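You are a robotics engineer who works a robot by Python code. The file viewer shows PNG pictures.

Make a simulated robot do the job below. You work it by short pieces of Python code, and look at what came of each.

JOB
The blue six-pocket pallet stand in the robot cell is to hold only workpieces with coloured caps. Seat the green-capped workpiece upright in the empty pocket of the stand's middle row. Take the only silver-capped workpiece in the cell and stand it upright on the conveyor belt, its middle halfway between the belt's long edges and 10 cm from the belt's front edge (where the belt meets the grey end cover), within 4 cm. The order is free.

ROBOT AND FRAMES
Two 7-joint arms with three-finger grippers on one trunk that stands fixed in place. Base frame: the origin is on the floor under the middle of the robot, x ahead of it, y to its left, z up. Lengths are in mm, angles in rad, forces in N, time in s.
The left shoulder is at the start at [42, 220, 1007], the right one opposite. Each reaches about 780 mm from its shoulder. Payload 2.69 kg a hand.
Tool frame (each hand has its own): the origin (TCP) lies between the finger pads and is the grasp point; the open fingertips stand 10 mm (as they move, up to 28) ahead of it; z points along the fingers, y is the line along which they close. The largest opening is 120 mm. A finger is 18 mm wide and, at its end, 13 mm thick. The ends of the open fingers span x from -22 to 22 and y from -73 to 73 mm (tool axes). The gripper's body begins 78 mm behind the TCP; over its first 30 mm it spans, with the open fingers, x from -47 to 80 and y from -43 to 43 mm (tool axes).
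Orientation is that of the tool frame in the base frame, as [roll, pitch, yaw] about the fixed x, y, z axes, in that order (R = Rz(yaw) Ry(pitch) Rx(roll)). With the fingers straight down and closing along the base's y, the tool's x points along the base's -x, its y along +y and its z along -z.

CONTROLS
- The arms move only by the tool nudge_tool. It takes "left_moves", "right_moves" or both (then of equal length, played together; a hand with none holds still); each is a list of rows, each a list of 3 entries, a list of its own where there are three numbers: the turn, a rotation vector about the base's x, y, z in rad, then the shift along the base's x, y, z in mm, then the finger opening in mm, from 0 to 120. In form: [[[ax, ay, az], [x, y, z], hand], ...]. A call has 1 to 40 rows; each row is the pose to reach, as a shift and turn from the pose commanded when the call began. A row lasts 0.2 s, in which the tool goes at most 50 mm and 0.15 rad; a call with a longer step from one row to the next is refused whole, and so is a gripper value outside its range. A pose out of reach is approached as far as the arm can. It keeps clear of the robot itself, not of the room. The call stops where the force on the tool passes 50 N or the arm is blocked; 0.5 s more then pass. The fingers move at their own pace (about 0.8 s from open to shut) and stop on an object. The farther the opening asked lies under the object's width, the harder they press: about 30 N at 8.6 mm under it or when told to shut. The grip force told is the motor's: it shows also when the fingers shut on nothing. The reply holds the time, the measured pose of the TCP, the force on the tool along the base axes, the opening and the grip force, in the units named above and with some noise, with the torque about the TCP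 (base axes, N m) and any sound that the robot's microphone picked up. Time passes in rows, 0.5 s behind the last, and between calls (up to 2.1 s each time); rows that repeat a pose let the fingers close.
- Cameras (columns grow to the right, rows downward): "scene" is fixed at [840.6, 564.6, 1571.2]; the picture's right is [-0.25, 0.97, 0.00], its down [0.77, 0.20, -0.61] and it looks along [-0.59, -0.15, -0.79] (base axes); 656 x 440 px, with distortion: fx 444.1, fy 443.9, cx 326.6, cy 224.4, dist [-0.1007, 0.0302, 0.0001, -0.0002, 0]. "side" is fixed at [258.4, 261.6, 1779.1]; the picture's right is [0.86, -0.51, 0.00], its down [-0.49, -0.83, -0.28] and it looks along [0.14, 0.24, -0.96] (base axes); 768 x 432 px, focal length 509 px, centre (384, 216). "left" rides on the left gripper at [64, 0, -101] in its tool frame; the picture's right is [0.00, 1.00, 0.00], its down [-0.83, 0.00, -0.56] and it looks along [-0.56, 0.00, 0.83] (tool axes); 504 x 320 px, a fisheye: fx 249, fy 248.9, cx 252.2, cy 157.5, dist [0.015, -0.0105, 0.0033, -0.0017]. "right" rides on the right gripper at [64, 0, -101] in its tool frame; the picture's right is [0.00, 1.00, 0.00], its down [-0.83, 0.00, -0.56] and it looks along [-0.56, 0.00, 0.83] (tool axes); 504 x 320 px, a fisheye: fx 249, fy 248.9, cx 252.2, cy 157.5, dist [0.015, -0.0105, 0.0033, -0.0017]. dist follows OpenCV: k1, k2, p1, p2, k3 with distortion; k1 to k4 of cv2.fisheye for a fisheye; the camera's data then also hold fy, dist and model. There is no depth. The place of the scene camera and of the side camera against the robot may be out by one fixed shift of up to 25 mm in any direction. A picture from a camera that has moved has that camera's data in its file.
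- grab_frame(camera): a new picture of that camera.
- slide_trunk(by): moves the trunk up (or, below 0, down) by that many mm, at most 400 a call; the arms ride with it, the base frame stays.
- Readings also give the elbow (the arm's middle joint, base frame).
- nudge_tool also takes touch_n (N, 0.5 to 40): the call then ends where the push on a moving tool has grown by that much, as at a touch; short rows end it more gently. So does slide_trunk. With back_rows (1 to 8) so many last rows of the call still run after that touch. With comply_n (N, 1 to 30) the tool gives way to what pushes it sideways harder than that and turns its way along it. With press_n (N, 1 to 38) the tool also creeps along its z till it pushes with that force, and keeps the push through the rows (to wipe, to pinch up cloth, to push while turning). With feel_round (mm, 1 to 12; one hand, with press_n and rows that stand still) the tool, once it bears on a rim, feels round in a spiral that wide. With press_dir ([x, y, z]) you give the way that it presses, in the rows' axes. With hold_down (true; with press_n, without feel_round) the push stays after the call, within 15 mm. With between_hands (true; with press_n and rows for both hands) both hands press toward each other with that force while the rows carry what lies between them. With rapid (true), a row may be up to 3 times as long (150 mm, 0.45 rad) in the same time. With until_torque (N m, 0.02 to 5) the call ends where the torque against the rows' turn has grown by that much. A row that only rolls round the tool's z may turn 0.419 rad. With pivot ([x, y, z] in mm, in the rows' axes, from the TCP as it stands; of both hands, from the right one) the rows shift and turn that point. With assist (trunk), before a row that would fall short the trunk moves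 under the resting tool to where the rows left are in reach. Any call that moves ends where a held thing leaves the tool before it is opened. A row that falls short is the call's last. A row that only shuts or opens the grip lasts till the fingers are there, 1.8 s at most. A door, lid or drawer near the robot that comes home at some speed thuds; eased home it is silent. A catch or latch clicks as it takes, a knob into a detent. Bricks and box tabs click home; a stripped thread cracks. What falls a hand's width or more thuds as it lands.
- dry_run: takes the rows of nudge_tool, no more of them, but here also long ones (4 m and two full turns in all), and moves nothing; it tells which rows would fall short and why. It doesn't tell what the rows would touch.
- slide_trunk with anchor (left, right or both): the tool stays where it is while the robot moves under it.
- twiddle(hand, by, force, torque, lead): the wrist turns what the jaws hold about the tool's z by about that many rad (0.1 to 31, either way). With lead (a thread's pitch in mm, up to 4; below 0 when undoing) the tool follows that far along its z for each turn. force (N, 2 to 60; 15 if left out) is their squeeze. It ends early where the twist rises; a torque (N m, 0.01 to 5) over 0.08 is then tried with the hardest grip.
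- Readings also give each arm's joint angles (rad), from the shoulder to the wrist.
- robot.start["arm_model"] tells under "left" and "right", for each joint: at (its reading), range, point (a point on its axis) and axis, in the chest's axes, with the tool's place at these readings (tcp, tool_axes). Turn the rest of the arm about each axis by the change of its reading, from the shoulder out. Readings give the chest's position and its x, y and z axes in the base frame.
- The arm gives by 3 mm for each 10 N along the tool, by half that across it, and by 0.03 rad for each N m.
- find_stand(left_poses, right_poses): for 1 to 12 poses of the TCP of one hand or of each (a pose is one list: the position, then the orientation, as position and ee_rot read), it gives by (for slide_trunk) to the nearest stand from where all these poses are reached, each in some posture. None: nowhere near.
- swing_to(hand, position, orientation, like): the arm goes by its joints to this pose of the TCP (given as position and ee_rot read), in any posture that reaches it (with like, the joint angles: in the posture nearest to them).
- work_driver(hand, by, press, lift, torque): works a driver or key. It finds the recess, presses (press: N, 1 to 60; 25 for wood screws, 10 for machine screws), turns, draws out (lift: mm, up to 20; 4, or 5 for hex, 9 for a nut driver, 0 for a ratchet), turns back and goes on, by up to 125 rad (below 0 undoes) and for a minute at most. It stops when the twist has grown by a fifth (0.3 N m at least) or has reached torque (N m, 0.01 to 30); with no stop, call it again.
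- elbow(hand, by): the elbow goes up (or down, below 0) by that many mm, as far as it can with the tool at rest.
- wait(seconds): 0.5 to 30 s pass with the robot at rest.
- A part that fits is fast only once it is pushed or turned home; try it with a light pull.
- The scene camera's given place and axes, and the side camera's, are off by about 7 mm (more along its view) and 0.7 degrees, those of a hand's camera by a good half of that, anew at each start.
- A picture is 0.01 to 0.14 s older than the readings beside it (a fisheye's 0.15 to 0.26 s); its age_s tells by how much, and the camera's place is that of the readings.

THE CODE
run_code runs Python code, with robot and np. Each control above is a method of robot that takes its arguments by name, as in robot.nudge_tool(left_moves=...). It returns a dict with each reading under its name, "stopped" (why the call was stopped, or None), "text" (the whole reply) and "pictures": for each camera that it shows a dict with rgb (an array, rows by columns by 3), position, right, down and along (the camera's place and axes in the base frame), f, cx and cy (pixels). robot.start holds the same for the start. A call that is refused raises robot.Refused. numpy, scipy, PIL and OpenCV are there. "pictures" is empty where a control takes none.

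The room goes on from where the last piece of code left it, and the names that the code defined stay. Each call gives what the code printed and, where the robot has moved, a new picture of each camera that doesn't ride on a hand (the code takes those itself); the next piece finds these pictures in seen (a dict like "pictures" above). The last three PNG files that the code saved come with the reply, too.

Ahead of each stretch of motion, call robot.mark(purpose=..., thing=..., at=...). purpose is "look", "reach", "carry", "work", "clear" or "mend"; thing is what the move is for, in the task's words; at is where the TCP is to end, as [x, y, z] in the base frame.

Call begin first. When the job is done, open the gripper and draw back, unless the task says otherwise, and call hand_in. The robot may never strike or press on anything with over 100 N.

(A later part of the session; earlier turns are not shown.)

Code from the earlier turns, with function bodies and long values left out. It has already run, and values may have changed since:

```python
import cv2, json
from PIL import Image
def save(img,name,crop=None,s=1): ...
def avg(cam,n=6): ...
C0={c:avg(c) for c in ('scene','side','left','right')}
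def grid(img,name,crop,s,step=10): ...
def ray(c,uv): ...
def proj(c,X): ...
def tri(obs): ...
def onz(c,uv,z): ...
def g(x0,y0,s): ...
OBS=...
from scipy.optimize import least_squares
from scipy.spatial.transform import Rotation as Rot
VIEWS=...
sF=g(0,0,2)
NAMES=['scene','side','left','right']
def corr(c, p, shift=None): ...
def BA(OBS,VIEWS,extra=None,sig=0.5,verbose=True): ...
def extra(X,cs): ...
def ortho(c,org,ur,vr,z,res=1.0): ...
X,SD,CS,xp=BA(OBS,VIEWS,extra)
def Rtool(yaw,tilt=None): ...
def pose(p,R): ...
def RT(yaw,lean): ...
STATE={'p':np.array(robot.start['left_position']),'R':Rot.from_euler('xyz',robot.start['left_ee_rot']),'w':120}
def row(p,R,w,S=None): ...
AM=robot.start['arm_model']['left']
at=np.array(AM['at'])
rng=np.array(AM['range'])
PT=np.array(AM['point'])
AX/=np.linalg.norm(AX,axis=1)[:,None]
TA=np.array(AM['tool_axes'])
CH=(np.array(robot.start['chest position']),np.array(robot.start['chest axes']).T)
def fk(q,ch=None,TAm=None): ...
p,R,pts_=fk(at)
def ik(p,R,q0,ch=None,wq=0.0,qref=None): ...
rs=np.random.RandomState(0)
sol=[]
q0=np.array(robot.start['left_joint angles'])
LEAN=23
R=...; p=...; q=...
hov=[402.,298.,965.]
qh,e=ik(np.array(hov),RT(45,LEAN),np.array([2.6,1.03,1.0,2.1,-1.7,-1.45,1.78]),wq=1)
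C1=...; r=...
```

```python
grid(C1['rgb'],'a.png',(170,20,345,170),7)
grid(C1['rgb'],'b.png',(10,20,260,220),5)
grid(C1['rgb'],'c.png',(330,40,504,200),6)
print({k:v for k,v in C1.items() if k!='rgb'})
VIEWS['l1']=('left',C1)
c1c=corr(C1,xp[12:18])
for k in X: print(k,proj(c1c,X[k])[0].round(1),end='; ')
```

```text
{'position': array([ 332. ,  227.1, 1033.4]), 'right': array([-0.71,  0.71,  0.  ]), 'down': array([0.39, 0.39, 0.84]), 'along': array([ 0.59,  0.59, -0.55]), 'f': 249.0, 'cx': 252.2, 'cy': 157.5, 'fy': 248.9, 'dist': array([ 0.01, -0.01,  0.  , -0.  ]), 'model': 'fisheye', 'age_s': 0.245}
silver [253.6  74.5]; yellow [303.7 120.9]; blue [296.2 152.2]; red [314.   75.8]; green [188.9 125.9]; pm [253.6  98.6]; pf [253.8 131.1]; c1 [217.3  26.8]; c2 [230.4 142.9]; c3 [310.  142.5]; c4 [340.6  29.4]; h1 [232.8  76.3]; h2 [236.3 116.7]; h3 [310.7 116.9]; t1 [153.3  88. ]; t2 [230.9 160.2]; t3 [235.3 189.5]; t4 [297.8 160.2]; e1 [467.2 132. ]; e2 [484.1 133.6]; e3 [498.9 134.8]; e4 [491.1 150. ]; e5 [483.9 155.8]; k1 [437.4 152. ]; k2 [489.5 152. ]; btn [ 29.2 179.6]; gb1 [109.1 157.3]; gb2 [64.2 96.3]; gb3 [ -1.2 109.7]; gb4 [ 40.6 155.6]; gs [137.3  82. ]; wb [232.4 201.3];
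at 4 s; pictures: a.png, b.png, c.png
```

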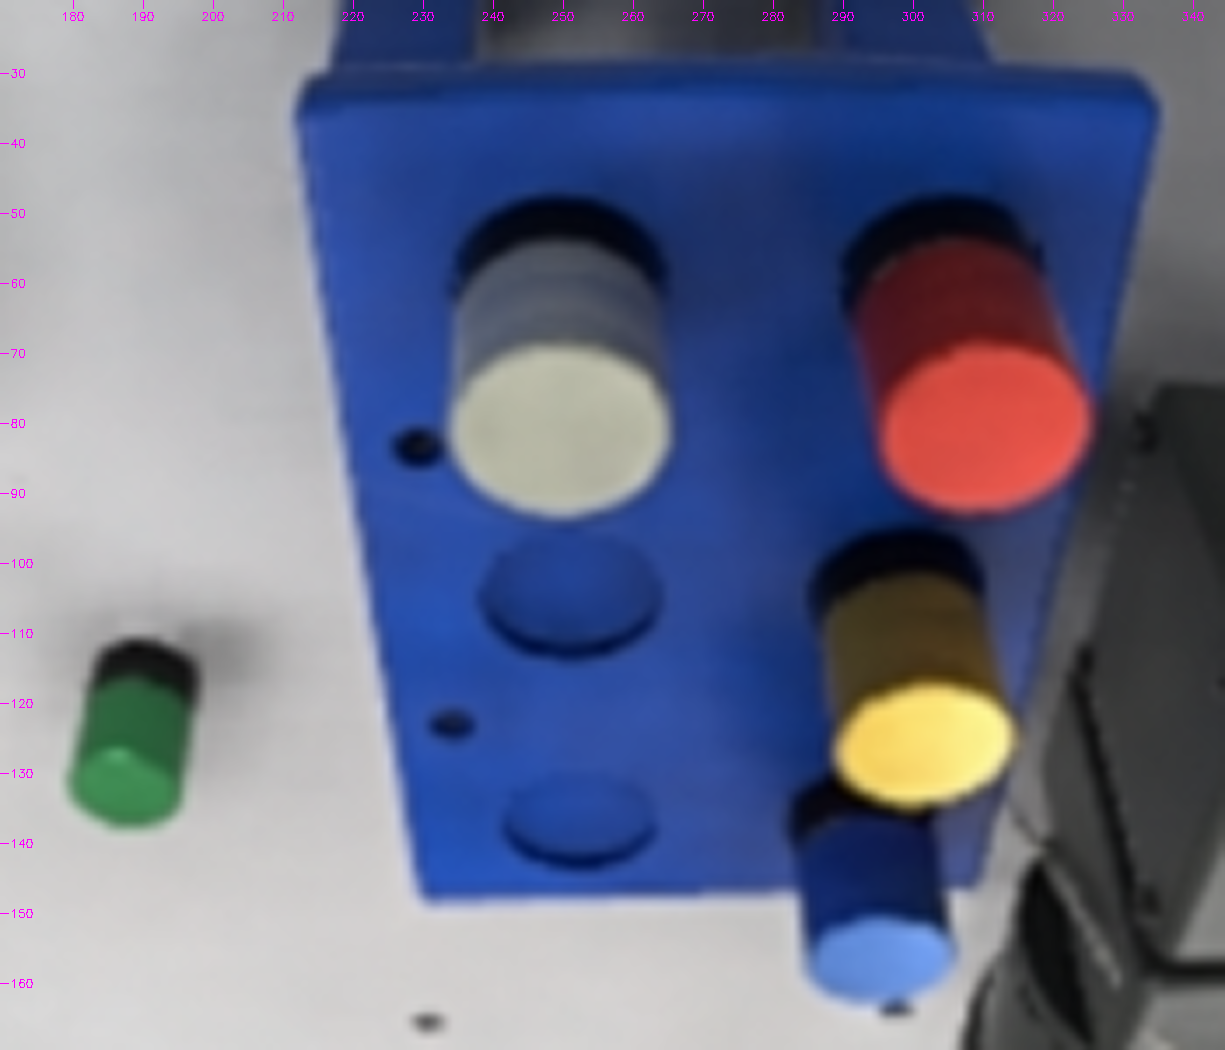

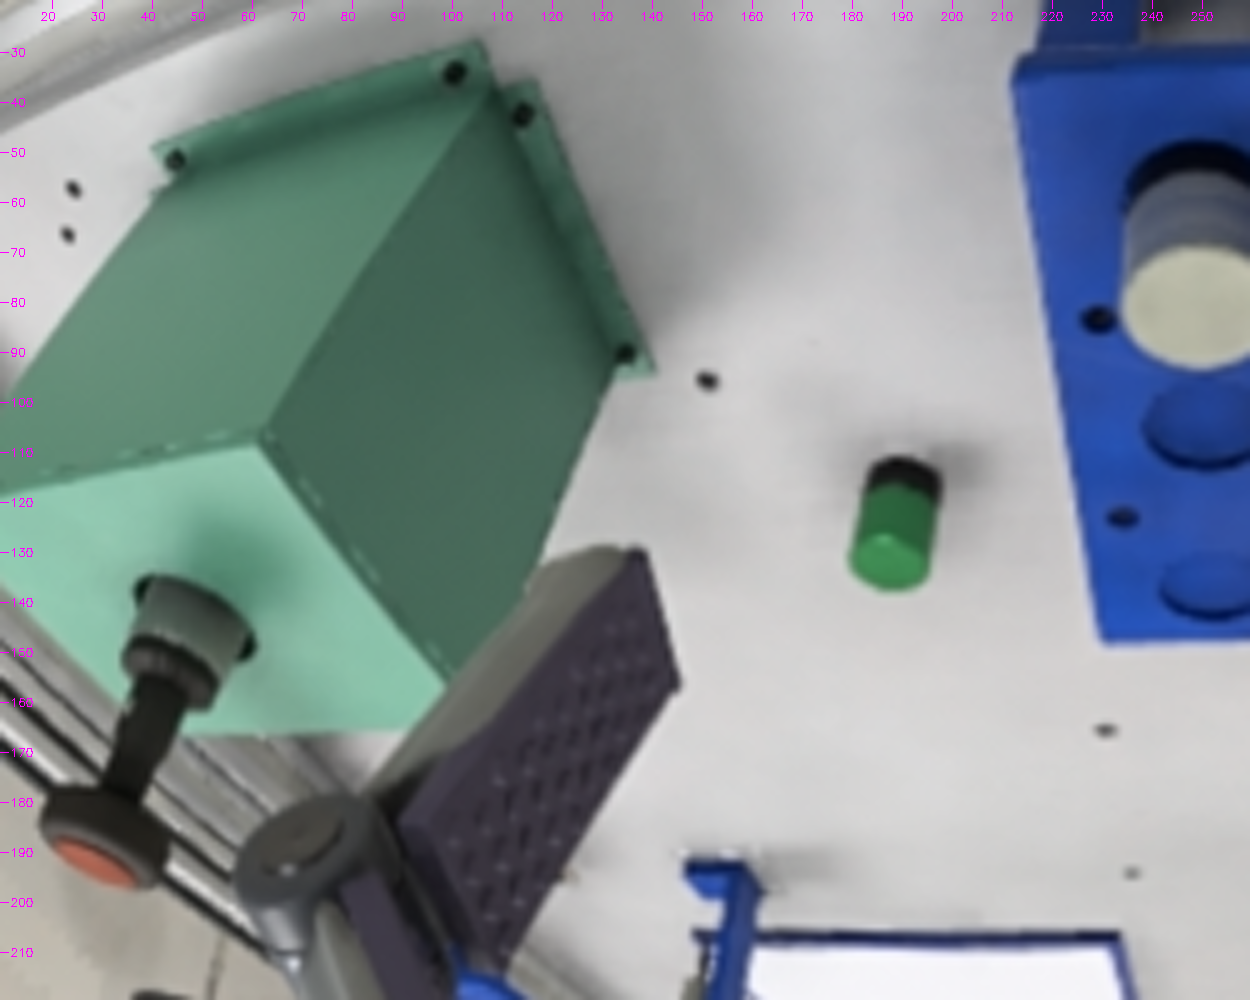

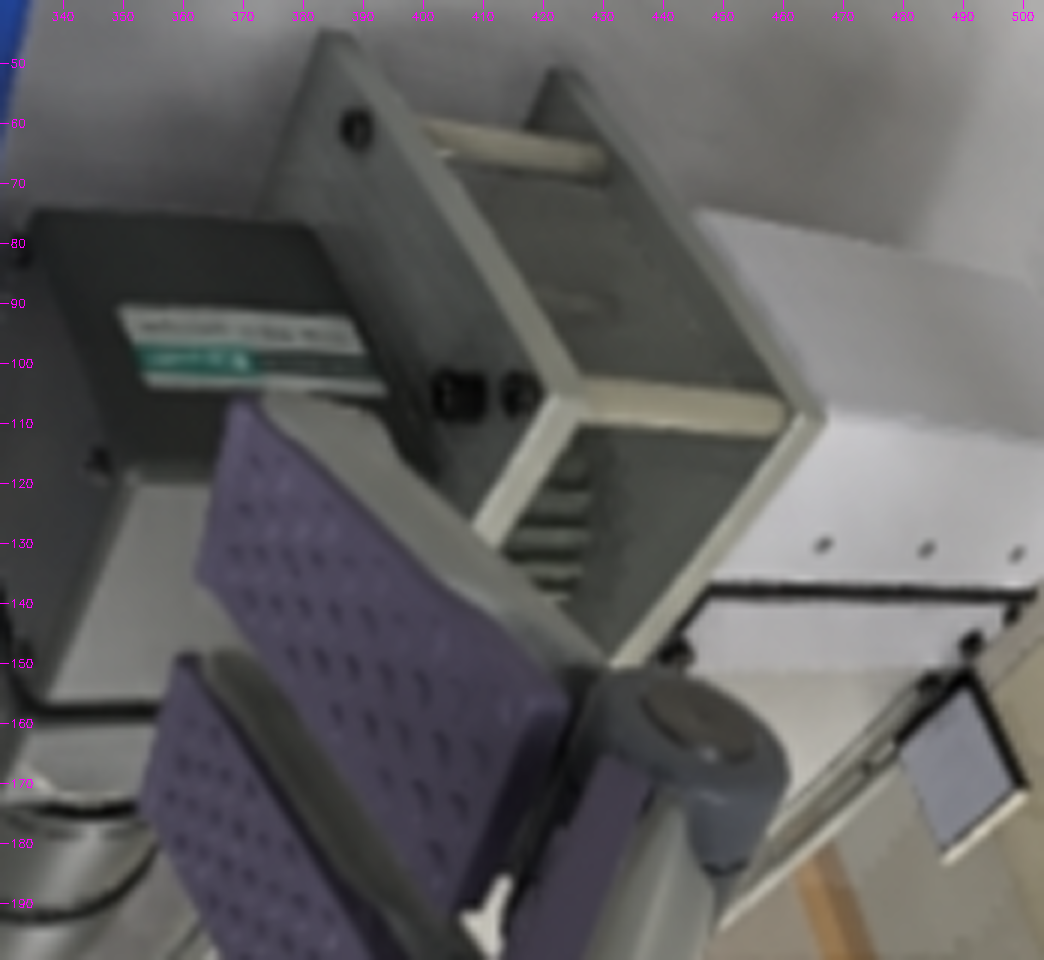

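```python
ps=[robot.grab_frame(camera='left')['pictures']['left'] for i in range(5)]
for p in ps: print(p['position'],(p['along']*1000).round(1),(p['right']*1000).round(1))
a=g(170,20,7); b=g(10,20,5); c=g(330,40,6)
new={'silver':a(561,431),'red':a(985,428),'yellow':a(925,745),'blue':a(881,961),'green':a(126,788),'pm':a(571,597),'pf':a(579,821),'h1':a(418,447),'h2':a(452,724),'t2':a(428,1022),
't1':b(708,380),'t3':b(1132,873),'gs':b(625,354),'e1':c(824,545),'e2':c(926,549),'e3':c(1017,554),'e4':c(972,644),'e5':c(931,686),'t4':a(895,1009)}
for k,uv in new.items(): OBS[k]['l1']=uv
r3=g(260,60,5)
OBS['gs2']={'side':sF(1060,610),'right':r3(294,497),'l1':b(523,115)}
OBS['gs3']={'side':sF(1072,632),'right':r3(248,494),'l1':b(455,73)}
OBS['gs4']={'side':sF(1188,660),'right':r3(76,625),'l1':b(176,160)}
OBS['t5']={'side':sF(1245,678),'scene':sF(194,752),'l1':b(73,188)}
OBS['t6']={'side':sF(1264,667),'scene':sF(181,775),'l1':b(68,235)}
for k in ['gb1','gb2','gb3','gb4','btn','wb','c1','c2','c3','c4']: OBS.pop(k,None)
def extra(X,cs):
    r=[]
    for grp,s in ((['silver','yellow','blue','red'],0.3),(['pm','pf','h1','h2','h3'],0.6),(['t1','t2','t3','t4','t5','t6'],0.5),(['e1','e2','e3'],.5)):
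        z=np.array([X[k][2] for k in grp]); r+=list((z-z.mean())/s)
    return r
X,SD,CS,xp=BA(OBS,VIEWS,extra)
for k in ['silver','red','yellow','blue','green','pm','pf','h1','t1','k1','k2']: print(k,X[k],SD[k])
print(xp[27:45].reshape(3,6))
```

```text
[ 332.   227.1 1033.4] [ 591.   593.1 -546.6] [-707.2  707.     2.4]
[ 332.   227.1 1033.4] [ 591.   593.1 -546.6] [-707.2  707.     2.4]
[ 332.   227.1 1033.4] [ 591.   593.1 -546.6] [-707.2  707.     2.4]
[ 332.   227.1 1033.4] [ 591.   593.1 -546.6] [-707.2  707.     2.4]
[ 332.   227.1 1033.4] [ 591.   593.1 -546.6] [-707.2  707.     2.4]
scene [0.49, -0.3, -1.14] [-2.98 -0.81 -8.68]
side [-0.13, 0.3, -0.32] [-3.07  1.53  5.28]
left [0.02, -0.53, 0.26] [ 2.19 -1.37 -0.47]
right [-0.55, 0.12, 0.01] [1.34 3.75 0.26]
shift [ -7.99 -14.15   3.81]
big []
silver [430.84 325.42 857.25] [1.53 1.63 3.02]
red [392.09 363.76 857.2 ] [1.57 1.68 3.01]
yellow [436.19 408.01 857.29] [1.51 1.74 3.02]
blue [478.62 450.78 857.26] [1.52 1.85 3.02]
green [625.87 368.91 773.3 ] [1.9  1.91 3.8 ]
pm [474.69 369.45 824.12] [1.55 1.72 3.26]
pf [517.13 412.17 823.94] [1.57 1.82 3.27]
h1 [467.05 330.2  824.01] [1.56 1.67 3.27]
t1 [627.9  290.13 736.3 ] [2.02 1.85 4.06]
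k1 [314.89 613.23 854.81] [2.04 2.52 3.33]
k2 [208.29 717.54 852.33] [2.84 3.26 3.73]
[[-0.01  0.   -0.01 -0.21  0.31 -0.23]
 [-0.    0.    0.    0.03  0.08  0.  ]
 [ 0.01 -0.    0.02  0.27 -0.36  0.22]]
at 4 s; pictures: none, as the robot has not moved
```

```python
np.set_printoptions(precision=3,suppress=True,linewidth=160)
print(xp[27:45].reshape(3,6))
for n in ('left','l1'):
    cc=VIEWS[n][1]; M=np.stack([cc['right'],cc['down'],cc['along']],1); print(n,np.linalg.det(M),np.abs(M.T@M-np.eye(3)).max())
for nm,cc,pp,ee in (('start',C0['left'],robot.start['left_position'],robot.start['left_ee_rot']),('l1',C1,r['left_position'],r['left_ee_rot'])):
    Rm=Rot.from_euler('xyz',ee).as_matrix(); print(nm,Rm.T@(cc['position']-np.array(pp)),Rm.T@cc['right'],Rm.T@cc['along'])
print(fk(np.array(r['left_joint angles']),(np.array(r['chest position']),np.array(r['chest axes']).T))[:2])
for n in CS:
    e=[(k,(proj(CS[n],X[k])[0]-np.array(OBS[k][n])).round(1).tolist()) for k in X if n in OBS[k]]
    print(n,e)
```

```text
[[-0.007  0.001 -0.005 -0.206  0.313 -0.228]
 [-0.001  0.     0.     0.034  0.079  0.003]
 [ 0.008 -0.002  0.015  0.265 -0.357  0.222]]
left 0.999875112586 0.00013423000000001295
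l1 0.999861752016 0.00017983000000010296
start [  64.295   -0.022 -102.429] [-0.004  1.    -0.001] [-0.554 -0.001  0.832]
l1 [  65.44     0.024 -100.191] [-0.004  1.    -0.   ] [-0.556 -0.002  0.831]
(array([402.041, 297.   , 963.856]), array([[-0.649, -0.709,  0.274],
       [-0.652,  0.705,  0.281],
       [-0.392,  0.004, -0.92 ]]))
scene [('silver', [0.0, 0.2]), ('yellow', [0.1, 0.1]), ('blue', [0.0, -0.1]), ('red', [0.1, -0.1]), ('green', [-0.2, 0.1]), ('pm', [-0.0, 0.2]), ('pf', [-0.0, -0.0]), ('h1', [0.0, 0.1]), ('h2', [-0.1, 0.1]), ('h3', [-0.0, 0.2]), ('t1', [-0.0, -0.3]), ('t4', [-0.2, -0.1]), ('e1', [-0.1, 0.1]), ('e2', [-0.1, -0.0]), ('e3', [-0.1, -0.1]), ('e4', [-0.1, -0.0]), ('e5', [-0.2, -0.2]), ('k1', [0.4, -0.2]), ('k2', [0.5, -0.2]), ('gs', [0.1, -0.1]), ('t5', [0.1, 0.2]), ('t6', [-0.1, 0.0])]
side [('silver', [-0.2, -0.0]), ('yellow', [-0.1, -0.1]), ('blue', [-0.2, -0.2]), ('green', [-0.2, 0.2]), ('pm', [-0.1, 0.0]), ('pf', [-0.0, 0.0]), ('h1', [0.1, 0.0]), ('h2', [0.1, 0.2]), ('h3', [0.0, 0.1]), ('t1', [0.1, -0.1]), ('t2', [0.3, 0.3]), ('t3', [0.3, 0.1]), ('t4', [0.2, -0.2]), ('e1', [0.0, -0.1]), ('e2', [-0.2, 0.1]), ('e3', [-0.2, 0.1]), ('e4', [-0.2, 0.1]), ('e5', [0.1, -0.2]), ('k1', [0.0, 0.0]), ('k2', [0.3, 0.3]), ('gs', [0.2, -0.1]), ('gs2', [-0.0, -0.1]), ('gs3', [0.1, -0.2]), ('gs4', [0.0, 0.0]), ('t5', [-0.0, 0.1]), ('t6', [-0.1, -0.3])]
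left [('silver', [-0.2, 0.1]), ('yellow', [-0.1, 0.2]), ('blue', [-0.0, 0.2]), ('red', [-0.1, 0.2]), ('green', [0.2, 0.1]), ('pm', [-0.1, -0.1]), ('pf', [-0.1, 0.1]), ('h1', [-0.2, 0.1]), ('h2', [-0.0, 0.1]), ('h3', [0.0, -0.1]), ('t1', [0.2, 0.3]), ('t2', [0.4, 0.3]), ('t3', [0.2, -0.0]), ('e1', [0.1, -0.5]), ('e5', [0.2, -0.3]), ('k1', [-0.3, 0.1])]
right [('red', [0.1, 0.1]), ('t1', [0.1, -0.3]), ('e1', [-0.1, -0.1]), ('gs', [-0.2, 0.1]), ('gs2', [0.1, 0.2]), ('gs3', [0.2, 0.3]), ('gs4', [-0.0, -0.0])]
l1 [('silver', [0.1, -0.0]), ('yellow', [0.0, -0.2]), ('blue', [-0.1, -0.2]), ('red', [0.1, 0.0]), ('green', [0.0, 0.1]), ('pm', [0.0, 0.0]), ('pf', [0.1, 0.1]), ('h1', [0.2, -0.0]), ('h2', [0.2, 0.1]), ('t1', [-0.1, 0.0]), ('t2', [0.2, -0.3]), ('t3', [0.2, -0.2]), ('t4', [0.3, 0.1]), ('e1', [-0.5, 0.1]), ('e2', [-0.1, 0.2]), ('e3', [-0.2, 0.1]), ('e4', [-0.2, 0.1]), ('e5', [-0.5, -0.0]), ('gs', [0.1, -0.1]), ('gs2', [-0.0, -0.2]), ('gs3', [-0.1, -0.3]), ('gs4', [0.0, 0.0]), ('t5', [-0.0, -0.0]), ('t6', [-0.1, -0.3])]
at 4 s; pictures: none, as the robot has not moved
```

```python
gg=robot.grab_frame(camera='left'); print(gg['text'],gg['taken'])
C1b=avg('left')
def gray(p): return cv2.cvtColor(p['rgb'],cv2.COLOR_RGB2GRAY).astype(np.float32)
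for box in [(200,30,330,160),(30,30,160,110),(420,90,500,150)]:
    x0,y0,x1,y1=box
    print(cv2.phaseCorrelate(gray(C1)[y0:y1,x0:x1].copy(),gray(C1b)[y0:y1,x0:x1].copy()))
S1=avg('scene'); D1=avg('side')
Rm=Rot.from_euler('xyz',r['left_ee_rot']).as_matrix(); p1=np.array(r['left_position'])
def toolpts(p,Rm):
    return np.array([p+Rm@np.array(t) for t in [(9,-60,10),(-9,-60,10),(9,-73,10),(-9,-73,10),(22,60,10),(4,60,10),(-4,60,10),(-22,60,10),(22,73,10),(-22,73,10),(0,0,0)]])
def overlay(c,img,Pw,name,crop,s):
    x0,y0,x1,y1=crop
    im=np.ascontiguousarray(cv2.resize(img[y0:y1,x0:x1],None,fx=s,fy=s,interpolation=cv2.INTER_CUBIC))
    for q in proj(c,Pw):
        cv2.circle(im,(int(round((q[0]-x0+.5)*s)),int(round((q[1]-y0+.5)*s))),2,(255,0,0),-1)
    Image.fromarray(im).save(name)
overlay(CS['scene'],S1['rgb'],toolpts(p1,Rm),'a.png',(190,140,310,260),8)
overlay(CS['scene'],C0['scene']['rgb'],toolpts(np.array(robot.start['left_position']),Rot.from_euler('xyz',robot.start['left_ee_rot']).as_matrix()),'b.png',(270,100,400,200),8)
overlay(C1b,C1b['rgb'],toolpts(p1,Rm),'c.png',(100,80,420,240),4)
```

```text
taken 
((0.5052371038128456, 0.5089570017394749), 1.0041655145129713)
((0.5214870408662478, -0.007157758837756489), 1.0011927546395196)
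((-0.0012499305471891375, -0.009783034727394835), 0.9979440130790075)
at 4 s; pictures: a.png, b.png, c.png
```

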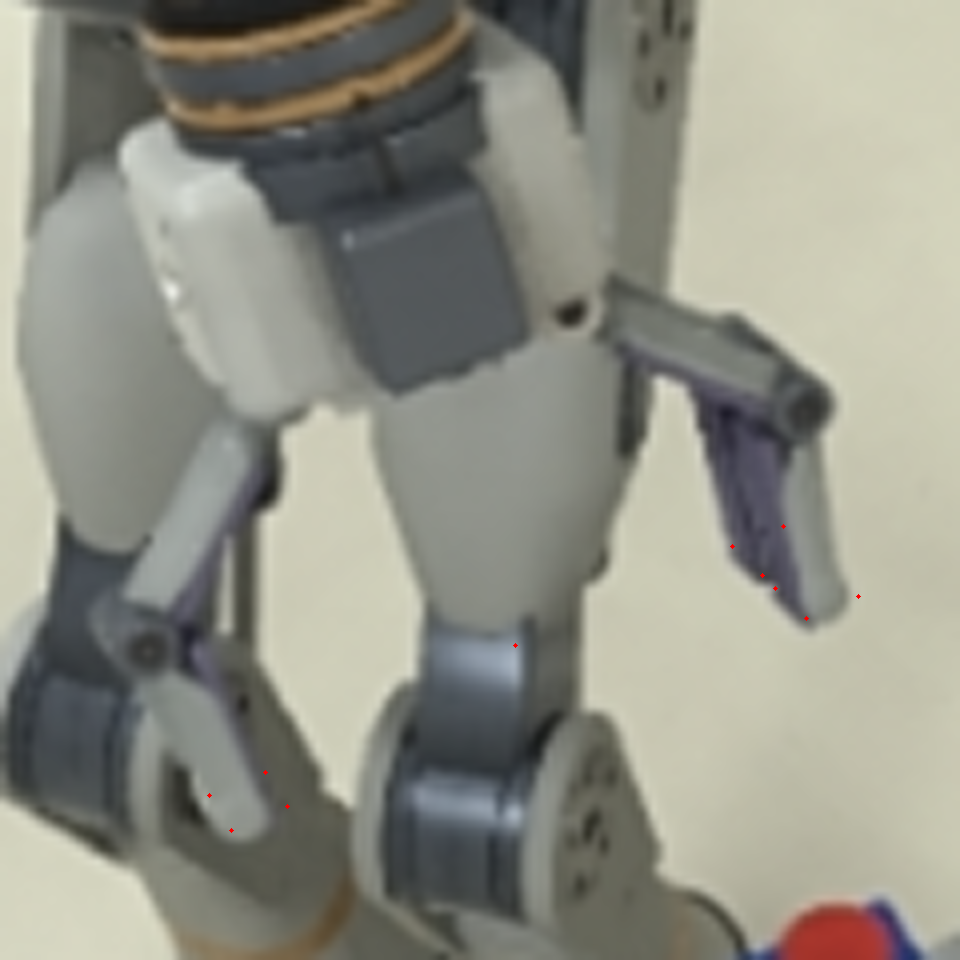

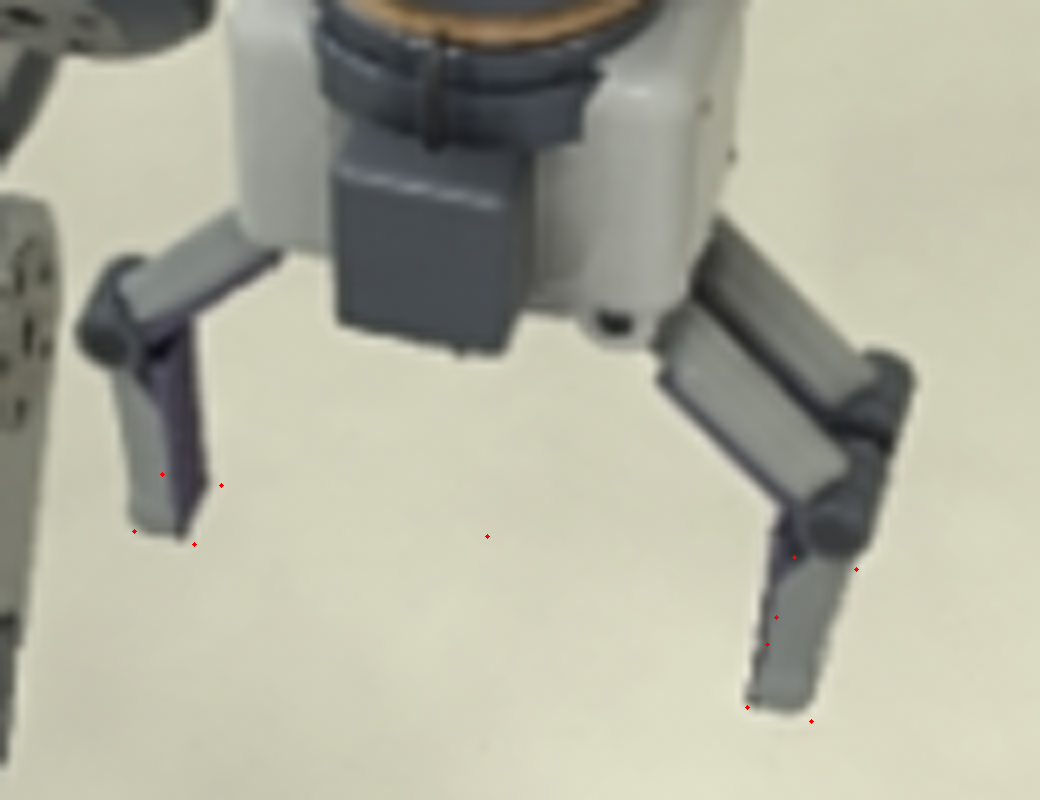

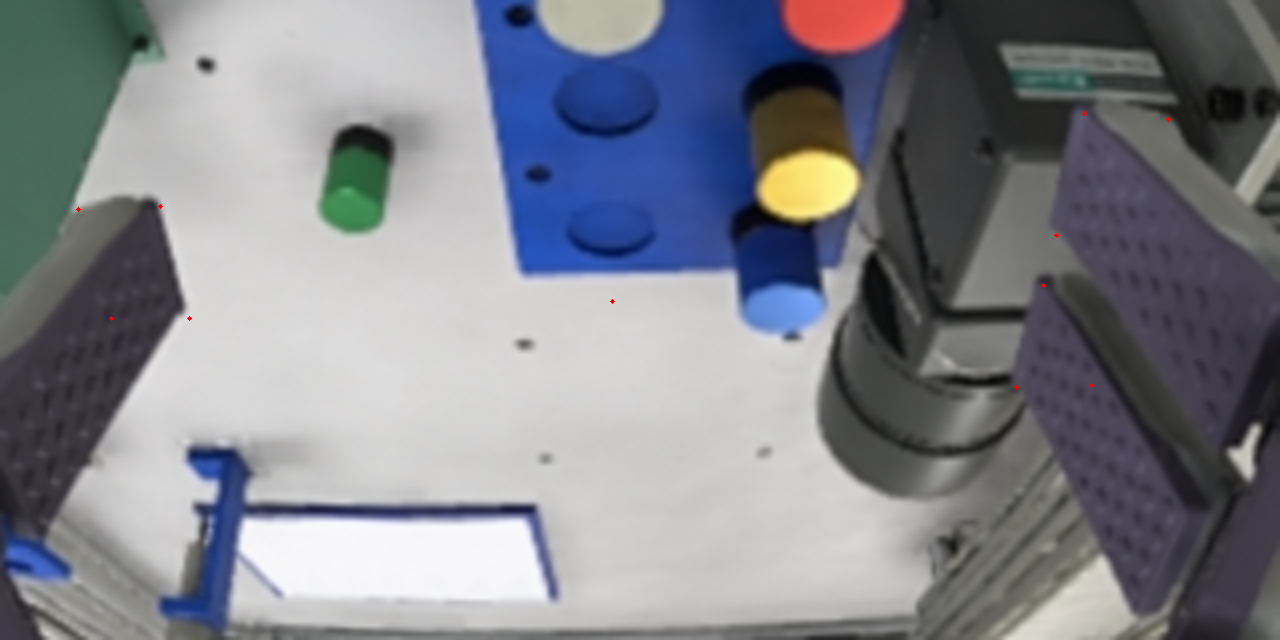

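```python
np.set_printoptions(precision=1,suppress=True,linewidth=160)
def BA2(OBS,VIEWS,anchor,extra=None,sig=0.35,verbose=True,near=()):
    # world = reported frame of the anchor view; other hand views get loose pose errors
    keys=[k for k in OBS if len([n for n in OBS[k] if n in VIEWS])>=2]
    X0=np.array([tri([(VIEWS[n][1],uv) for n,uv in OBS[k].items() if n in VIEWS])[0] for k in keys])
    vn=[n for n in VIEWS if VIEWS[n][0] in('left','right')]
    n0=27+6*len(vn)
    def cams(x):
        out={}
        for n,(t,c) in VIEWS.items():
            i=NAMES.index(t); p=x[6*i:6*i+6].copy()
            if n in vn: j=vn.index(n); p=p+x[27+6*j:33+6*j]
            out[n]=corr(c,p,x[24:27] if i<2 else None)
        return out
    tcpc=np.array([0,-0.83*-64-0.56*101,0.56*64+0.83*101])
    def res(x,split=False):
        cs=cams(x); X=x[n0:].reshape(-1,3); r=[]; lab=[]
        for n in cs:
            idx=[i for i,k in enumerate(keys) if n in OBS[k]]
            if not idx: continue
            e=(proj(cs[n],X[idx])-np.array([OBS[keys[i]][n] for i in idx]))
            r.append(e.ravel()/sig); lab+=[(keys[i],n,e[j]) for j,i in enumerate(idx)]
        if split: return lab
        for i in range(4):
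            f=1 if i<2 else 0.55
            r.append(x[6*i:6*i+3]/(0.0085*f)); r.append(x[6*i+3:6*i+6]/(np.array([4.5,4.5,7])*f))
        r.append(x[24:27]/12)
        # fingertips seen by left camera: TCP image point nearly nominal
        t=Rot.from_rotvec(x[12:15]).inv().apply(tcpc-x[15:18]); r.append((t[:2]/t[2]-tcpc[:2]/tcpc[2])*249/np.array([1.0,2.0])-np.array([-0.9/1.0,-2.0/2.0]))
        for j,n in enumerate(vn):
            sr,sp=((0.001,0.2) if n==anchor else (0.003,0.7) if n in near else (0.012,2.5))
            r.append(x[27+6*j:30+6*j]/sr); r.append(x[30+6*j:33+6*j]/sp)
        if extra: r.append(np.array(extra(dict(zip(keys,X)),cs)))
        return np.concatenate(r)
    x0=np.concatenate([np.zeros(n0),X0.ravel()]); sc=np.ones(len(x0))
    for i in range(4): sc[6*i:6*i+3]=0.002
    for j in range(len(vn)): sc[27+6*j:30+6*j]=0.002
    s=least_squares(res,x0,x_scale=sc,loss='soft_l1',f_scale=3)
    sd=np.sqrt(np.diag(np.linalg.inv(s.jac.T@s.jac)))
    X=dict(zip(keys,s.x[n0:].reshape(-1,3))); SD=dict(zip(keys,sd[n0:].reshape(-1,3)))
    if verbose:
        for i,n in enumerate(NAMES): print(n,np.degrees(s.x[6*i:6*i+3]).round(2).tolist(),s.x[6*i+3:6*i+6])
        for j,n in enumerate(vn): print(' view',n,np.degrees(s.x[27+6*j:30+6*j]).round(2).tolist(),s.x[30+6*j:33+6*j])
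        print('shift',s.x[24:27]); print('big',[(k,n,e.round(1)) for k,n,e in res(s.x,True) if np.linalg.norm(e)>1.0])
    return X,SD,cams(s.x),s.x
X,SD,CS,xp=BA2(OBS,VIEWS,'l1',extra)
for k in ['silver','red','yellow','blue','green','pm','pf','h1','t1','k1','k2']: print(k,X[k],SD[k])
print(np.linalg.norm(X['silver']-X['red']),np.linalg.norm(X['pm']-X['pf']))
```

```text
scene [0.29, -0.43, -1.45] [ -1.4  -1.6 -10.2]
side [0.11, 0.36, -0.7] [-1.9  3.   6.5]
left [0.32, -0.4, 0.85] [1.1 1.1 0.4]
right [-0.12, 0.05, -0.02] [0.7 2.6 0.8]
 view left [-0.88, 0.39, -1.18] [-1.6 -0.1 -2.5]
 view right [-0.85, 0.33, -0.16] [0.7 2.6 0.3]
 view l1 [0.02, -0.02, 0.03] [ 0. -0.  0.]
shift [-10.  -14.8   5.2]
big []
silver [432.8 326.1 860.4] [1.7 1.6 2.2]
red [393.9 364.  860.3] [1.6 1.7 2.1]
yellow [437.6 408.5 860.5] [1.7 1.9 2.1]
blue [479.8 451.5 860.4] [1.9 2.1 2.1]
green [627.5 371.  776.9] [2.7 2.1 2.8]
pm [476.4 370.4 827.4] [1.9 1.8 2.4]
pf [518.6 413.3 827.1] [2.1 2.  2.4]
h1 [469.  331.2 827.2] [1.8 1.7 2.4]
t1 [630.2 292.5 739.8] [2.7 1.9 3.1]
k1 [315.1 612.8 857.4] [2.  3.1 2.4]
k2 [208.3 716.2 855. ] [2.6 4.  2.7]
54.258515252002475 60.18527241663507
at 4 s; pictures: none, as the robot has not moved
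```

```python
from scipy.interpolate import PchipInterpolator, CubicSpline
from scipy.spatial.transform import Slerp
u=np.array([np.cos(np.radians(45.2)),np.sin(np.radians(45.2)),0]); v=np.array([-u[1],u[0],0]); ez=np.array([0,0,1.])
def plan(way,vmax=42,n=None,S=None,rmax=0.12,smooth=12):
    # way: list of (p,R,w); corners rounded, eased start and end
    S=S or STATE
    ps=[S['p']]+[np.array(w[0],float) for w in way]; Rs=Rot.concatenate([S['R']]+[w[1] for w in way]); ws=[S['w']]+[w[2] for w in way]
    d=[max(np.linalg.norm(ps[i+1]-ps[i]),(Rs[i+1]*Rs[i].inv()).magnitude()*vmax/rmax,1e-3) for i in range(len(way))]
    s=np.concatenate([[0],np.cumsum(d)]); Lg=s[-1]
    f=PchipInterpolator(s,np.array(ps)); sl=Slerp(s,Rs)
    n=n or max(2,int(np.ceil(Lg/vmax))+2)
    wts=np.minimum(1,np.minimum(np.arange(1,n+1),np.arange(n,0,-1))/2.5); t=np.cumsum(wts)/wts.sum()*Lg; t[-1]=Lg; t=np.minimum(t,Lg)
    out=[]
    for ti in t:
        k=min(np.searchsorted(s,ti-1e-6),len(way)); out.append((f(ti),sl(ti),ws[max(k,1)]))
    return out
def go(pl,**kw):
    global r
    rows=[row(*x) for x in pl]
    r=robot.nudge_tool(left_moves=rows,**kw)
    if r['stopped'] is None: STATE.update(p=np.array(pl[-1][0],float),R=pl[-1][1],w=pl[-1][2])
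    else: STATE.update(p=np.array(r['left_position']),w=pl[-1][2])
    print('stopped:',r['stopped'],'| t',r['time_s'],'cmd',np.array(pl[-1][0]).round(1),'pos',r['left_position'],r['left_ee_rot'],'F',r['left_force'],'T',r['left_wrist_torque'],'w',r['left_grip_width'],r['left_finger_force'],'q',r['left_joint angles'],'elbow',r['left_elbow'],'chest',r['chest position'])
    known=('time_s','left_','right_','trunk','chest')
    for ln in r['text'].split('\n'):
        if not ln.startswith(known): print('  >',ln)
    return r
def dry(pl): print(robot.dry_run(left_moves=[row(*x) for x in pl])['text'])
def grasp_tcp(top,yaw,lean=LEAN,up=6):
    d=np.array([np.cos(np.radians(yaw)),np.sin(np.radians(yaw)),0])
    return top-d*17.5*np.sin(np.radians(lean))+ez*up
gs=grasp_tcp(X['silver'],45)
pre=gs+ez*38-u*10
pl=plan([(pre,RT(45,LEAN),44)],n=5)
dry(pl+[(gs,RT(45,LEAN),44)])
robot.mark(purpose='reach',thing='silver-capped workpiece',at=gs.tolist())
go(pl)
C2=avg('left'); grid(C2['rgb'],'a.png',(160,10,390,220),5); print(C2['position'])
```

```text
every row is in reach
stopped: None | t 5.1 cmd [420.9 314.2 904.4] pos [420.7, 314.3, 903.5] [3.135, 0.402, -2.355] F [0.0, -0.1, 0.0] T [-0.03, -0.02, 0.02] w 43.7 0.2 q [2.71, 1.009, 1.023, 2.068, -1.581, -1.569, 1.742] elbow [178.7, 456.8, 1116.0] chest [23.4, -0.1, 1014.3]
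  > left joints allow a turn about the tool's z of: [4.712, -1.222]
[350.7 245.1 972.1]
at 5 s; pictures: scene, side, a.png
```

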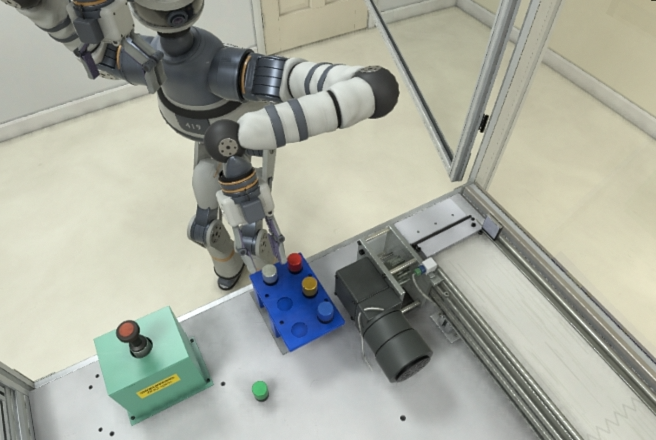

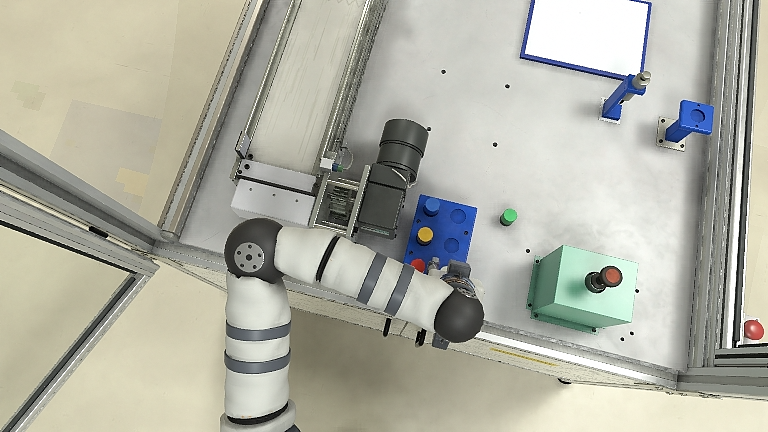

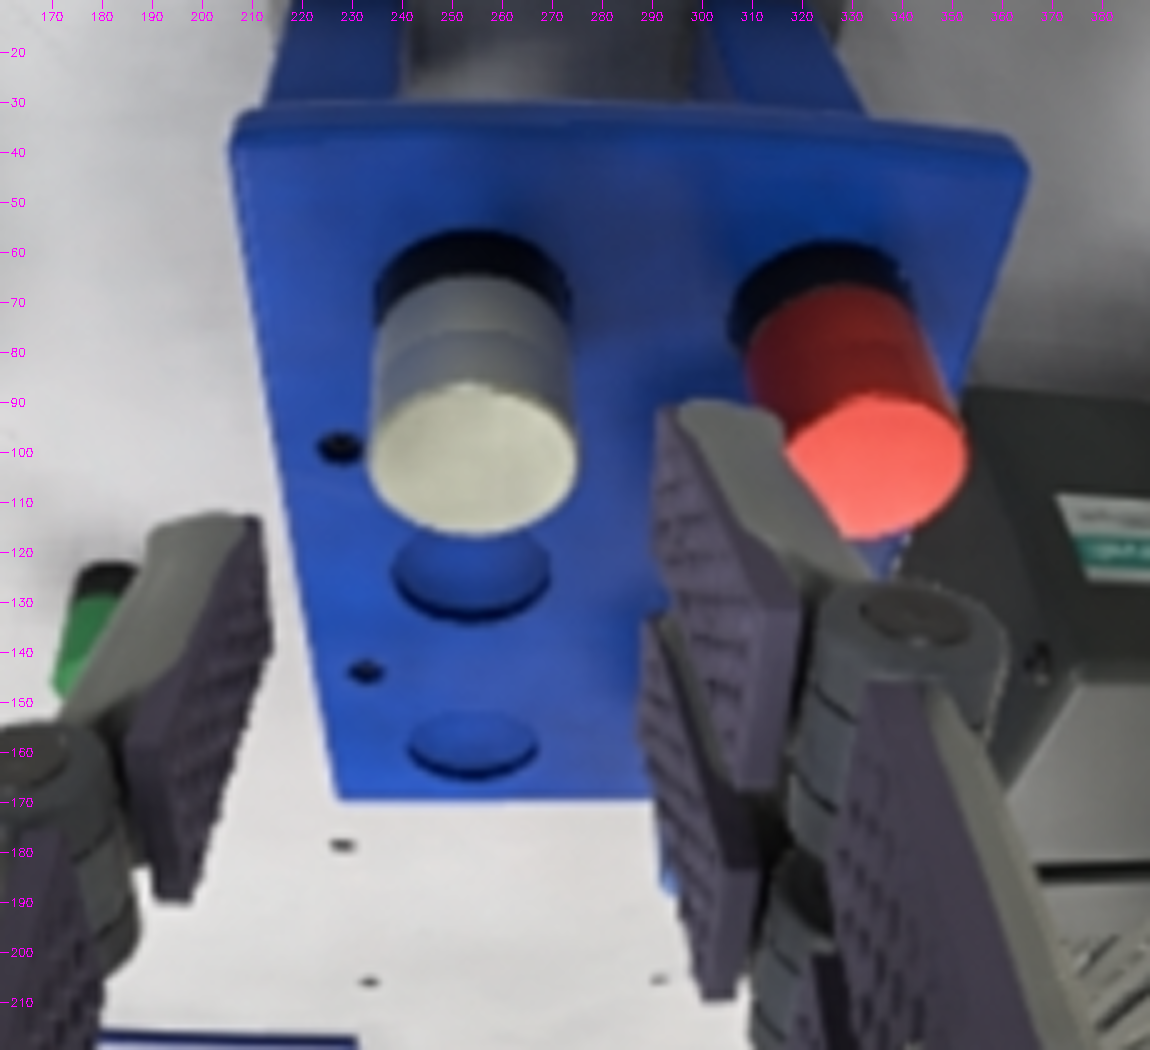

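```python
from scipy.ndimage import map_coordinates, gaussian_filter
def circ(c,cen,rad,arc=(0,360),srch=3.0,fixr=False,it=3,sign=0):
    # fit a horizontal circle at height cen[2] to colour edges; arc angles measured from +u toward +v
    cen=np.array(cen,float); img=c['rgb'].astype(float)
    for _ in range(it):
        an=np.radians(np.arange(arc[0],arc[1],5)); rr=np.arange(-srch,srch+.01,0.1)
        dirs=np.cos(an)[:,None]*u+np.sin(an)[:,None]*v
        Pw=cen+dirs[:,None,:]*(rad+rr)[None,:,None]
        px=proj(c,Pw.reshape(-1,3))
        val=np.stack([map_coordinates(img[...,k],[px[:,1],px[:,0]],order=3,mode='nearest') for k in range(3)],-1).reshape(len(an),len(rr),3)
        gr=np.gradient(gaussian_filter(val,(0.7,3,0)),axis=1)
        gm=np.linalg.norm(gr,axis=2) if sign==0 else sign*gr.sum(2)
        i=gm.argmax(1); wt=gm.max(1); wt=np.minimum(wt/np.median(wt),1.0).clip(0)
        pts=cen[:2]+dirs[:,:2]*(rad+rr[i])[:,None]
        f=lambda x:(np.linalg.norm(pts-x[:2],axis=1)-(rad if fixr else x[2]))*wt
        s=least_squares(f,[cen[0],cen[1],rad],loss='cauchy',f_scale=0.3)
        cen[:2]=s.x[:2]; 
        if not fixr: rad=s.x[2]
    return cen,rad,float(np.median(np.abs(s.fun)))
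a=g(160,10,5)
VIEWS['l2']=('left',C2)
for k,uv in {'silver':a(473,459),'pf':a(473,744),'h1':a(340,448),'h2':a(366,672),'t2':a(343,846),'t3':a(369,982),'red':a(873,465),'pm':a(471,570)}.items(): OBS[k]['l2']=uv
X,SD,CS,xp=BA2(OBS,VIEWS,'l2',extra,near=('l1',),verbose=False)
for n in ('l2','l1','left','scene','side'):
    for k,rad,arc,sg in (('silver',13.7,(0,360),0),('yellow',13.7,(0,360),0),('red',13.7,(0,360),0),('green',13.7,(0,360),0),('pm',15.2,(-110,110),1),('pf',15.2,(-120,120),1)):
        if n not in OBS[k]: continue
        if n=='l2' and k=='red': arc=(30,200)
        if n in('scene','side') and k in('pm','pf'): continue
        if n=='left' and k in('pm','pf'): continue
        cen,rd,e=circ(CS[n],X[k],rad,arc,srch=2.0,sign=sg)
        print(n,k,(cen-X[k])[:2].round(2).tolist(),round(rd,2),round(e,2))
        if n in('l1','l2') and e<0.3 and np.linalg.norm(cen-X[k])<2: OBS[k][n]=tuple(proj(CS[n],cen)[0])
X,SD,CS,xp=BA2(OBS,VIEWS,'l2',extra,near=('l1',))
for k in ['silver','red','yellow','blue','green','pm','pf','h1','t1','k1','k2']: print(k,X[k],SD[k])
```

```text
l2 silver [0.82, 0.98] 13.62 0.18
l2 red [1.36, 1.48] 13.57 0.07
l2 pm [0.23, 0.53] 15.06 0.1
l2 pf [-0.0, 0.16] 15.08 0.09
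l1 silver [0.6, 0.2] 14.11 0.1
l1 yellow [0.59, 0.5] 13.98 0.17
l1 red [0.21, 0.82] 13.9 0.09
l1 green [0.11, -0.17] 14.39 0.22
l1 pm [-0.06, 0.07] 15.59 0.09
l1 pf [0.37, 0.56] 15.33 0.09
left silver [0.04, 0.07] 13.95 0.19
left yellow [0.28, 0.02] 14.07 0.11
left red [-0.04, -0.43] 13.87 0.11
left green [-0.16, -1.59] 13.82 0.36
scene silver [0.29, -0.15] 14.28 0.12
scene yellow [0.09, 0.04] 14.48 0.18
scene red [-0.08, 0.06] 14.25 0.2
scene green [-0.15, -0.57] 14.27 0.32
side silver [0.19, -0.32] 13.9 0.18
side yellow [0.1, 0.03] 14.0 0.11
side green [0.78, 0.38] 13.97 0.29
scene [0.3, -0.15, -1.47] [ -2.5  -0.2 -10.8]
side [-0.11, 0.1, -0.45] [-3.4  2.5  3.3]
left [-0.21, -0.13, 0.43] [ 0.7  0.  -0.7]
right [-0.05, 0.03, -0.02] [ 0.1  2.1 -1.1]
 view left [0.11, 0.14, -0.58] [ 1.3 -1.1 -1.9]
 view right [-0.34, 0.2, -0.1] [ 0.1  2.2 -0.4]
 view l1 [0.92, -0.22, 0.81] [ 2.8 -2.1  1.1]
 view l2 [-0.06, 0.01, -0.03] [-0.1  0.1 -0.1]
shift [ -7.8 -13.7   9.5]
big []
silver [430.  327.9 854.9] [1.6 1.6 2. ]
red [391.  366.3 854.7] [1.5 1.7 2. ]
yellow [435.1 411.  854.8] [1.7 1.9 2. ]
blue [477.6 454.3 854.6] [1.8 2.1 2. ]
green [626.8 372.6 768.2] [2.5 2.  2.5]
pm [473.8 372.4 820.4] [1.8 1.8 2.1]
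pf [516.6 415.8 820. ] [1.9 2.  2.1]
h1 [466.2 333.  820.4] [1.8 1.7 2.2]
t1 [629.3 293.1 729.9] [2.6 1.8 2.8]
k1 [311.5 618.3 852.6] [1.9 3.  2.3]
k2 [203.5 723.4 850.7] [2.4 3.7 2.6]
at 5 s; pictures: none, as the robot has not moved
```

```python
w_=robot.wait(seconds=0.5); print(w_['left_position'],w_['left_ee_rot'],w_['time_s'])
C2b=avg('left'); print(C2['position'],C2b['position'],(C2b['along']-C2['along'])*1000,(C2b['right']-C2['right'])*1000)
def track(A,B,uv,h=9):
    p0=np.array([[uv]],np.float32)
    p1,st,_=cv2.calcOpticalFlowPyrLK(gray(A).astype(np.uint8),gray(B).astype(np.uint8),p0,None,winSize=(2*h+1,2*h+1),maxLevel=1,criteria=(3,50,0.001))
    return p1[0,0]
for k in OBS:
    if 'l2' in OBS[k]: print(k,(track(C2,C2b,OBS[k]['l2'],20 if k in('silver','red','pm','pf') else 6)-OBS[k]['l2']).round(2).tolist())
```

```text
[420.7, 314.2, 903.8] [3.136, 0.401, -2.355] 5.6
[350.7 245.1 972.1] [350.6 245.  972.3] [ 1.1 -0.5  0.6] [ 0.4  0.4 -1.3]
silver [0.54, 3.87]
red [2.73, 3.69]
pm [0.48, 3.73]
pf [0.17, 3.12]
h1 [-0.17, 3.06]
h2 [-0.23, 3.25]
t2 [0.14, 1.76]
t3 [-0.11, 1.54]
at 6 s; pictures: scene, side
```

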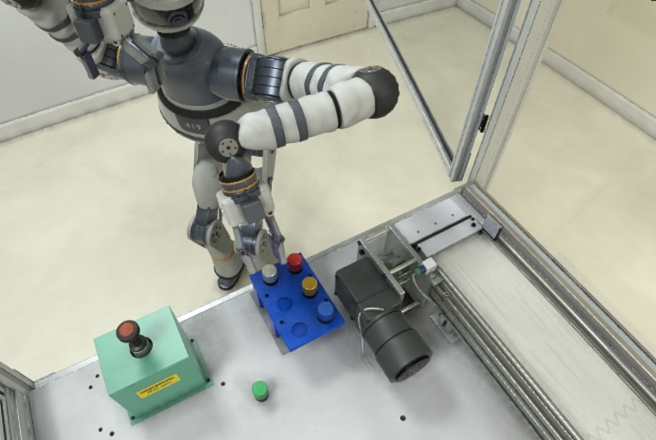

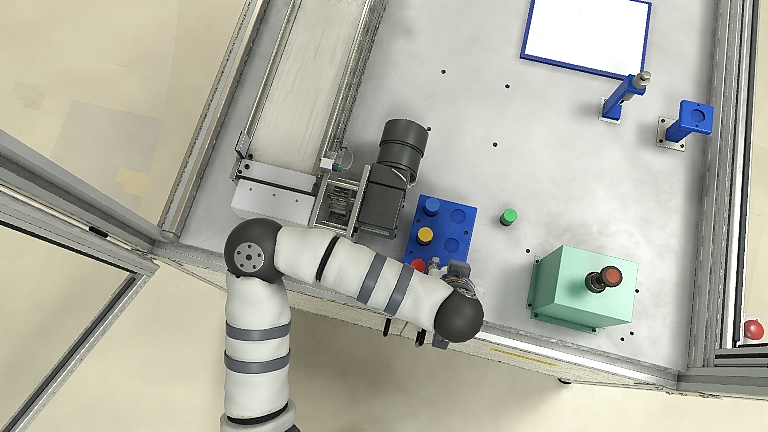

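```python
VIEWS['l2b']=('left',C2b)
for k in OBS:
    if 'l2' in OBS[k]: OBS[k]['l2b']=tuple(track(C2,C2b,OBS[k]['l2'],20 if k in('silver','red','pm','pf') else 6))
del VIEWS['l2']
X,SD,CS,xp=BA2(OBS,VIEWS,'l2b',extra,near=('left','right'),verbose=False)
for k,rad,arc,sg in (('silver',13.9,(0,360),0),('red',13.9,(30,200),0),('pm',15.2,(-110,110),1),('pf',15.2,(-120,120),1)):
    cen,rd,e=circ(CS['l2b'],X[k],rad,arc,srch=2.0,sign=sg); print(k,(cen-X[k])[:2].round(2).tolist(),round(rd,2),round(e,2))
    OBS[k]['l2b']=tuple(proj(CS['l2b'],cen)[0])
X,SD,CS,xp=BA2(OBS,VIEWS,'l2b',extra,near=('left','right'))
for k in ['silver','red','yellow','blue','green','pm','pf','h1','t1','k1','k2']: print(k,X[k],SD[k])
def ring(cen,rad,n=36):
    an=np.linspace(0,2*np.pi,n,endpoint=False); return np.array(cen)+rad*(np.cos(an)[:,None]*u+np.sin(an)[:,None]*v)
Rm=RT(45,LEAN).as_matrix(); p1=np.array(w_['left_position'])
tips=np.array([p1+Rm@np.array(t) for t in [(9,-22,28),(-9,-22,28),(9,-35,28),(22,22,28),(4,22,28),(-4,22,28),(-22,22,28),(22,35,28)]])
sb=X['silver'].copy(); sb[2]=X['pm'][2]
overlay(CS['l2b'],C2b['rgb'],np.vstack([ring(X['silver'],14),ring(sb,15.2),ring(X['pm'],15.2),tips]),'a.png',(180,40,360,190),6)
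```

```text
silver [0.36, 0.01] 13.69 0.11
red [0.57, 1.26] 13.38 0.02
pm [-0.36, -0.46] 15.08 0.1
pf [-0.16, -0.13] 15.01 0.16
scene [0.54, -0.07, -1.15] [-4.2 -2.1 -6.7]
side [-0.11, 0.17, -0.15] [-2.9  0.3  7.3]
left [-0.13, -0.22, 0.04] [ 0.8 -0.  -1.9]
right [-0.28, 0.12, 0.1] [ 2.8  3.7 -0.8]
 view left [-0.01, -0.05, 0.02] [-0.2 -0.  -0.4]
 view right [-0.11, 0.05, 0.04] [ 0.2  0.3 -0. ]
 view l1 [0.79, -0.46, 1.36] [ 4.  -0.2  0.8]
 view l2b [-0.0, -0.01, -0.01] [-0. -0.  0.]
shift [ -8.8 -15.7   3.6]
big []
silver [428.4 326.1 860.1] [1.  1.1 1.4]
red [389.8 364.6 860.2] [1.  1.1 1.4]
yellow [433.8 408.2 860.1] [1.  1.1 1.4]
blue [475.9 450.6 859.9] [1.  1.2 1.4]
green [622.3 369.2 775.1] [1.4 1.4 1.9]
pm [471.8 369.9 826.2] [1.  1.1 1.5]
pf [514.1 412.5 826. ] [1.1 1.2 1.5]
h1 [464.2 331.  826.3] [1.1 1.1 1.6]
t1 [624.2 290.9 737.6] [1.5 1.4 2. ]
k1 [313.2 612.9 857.6] [1.4 1.7 1.8]
k2 [207.5 717.  855.8] [2.  2.3 2.2]
at 6 s; pictures: a.png
```

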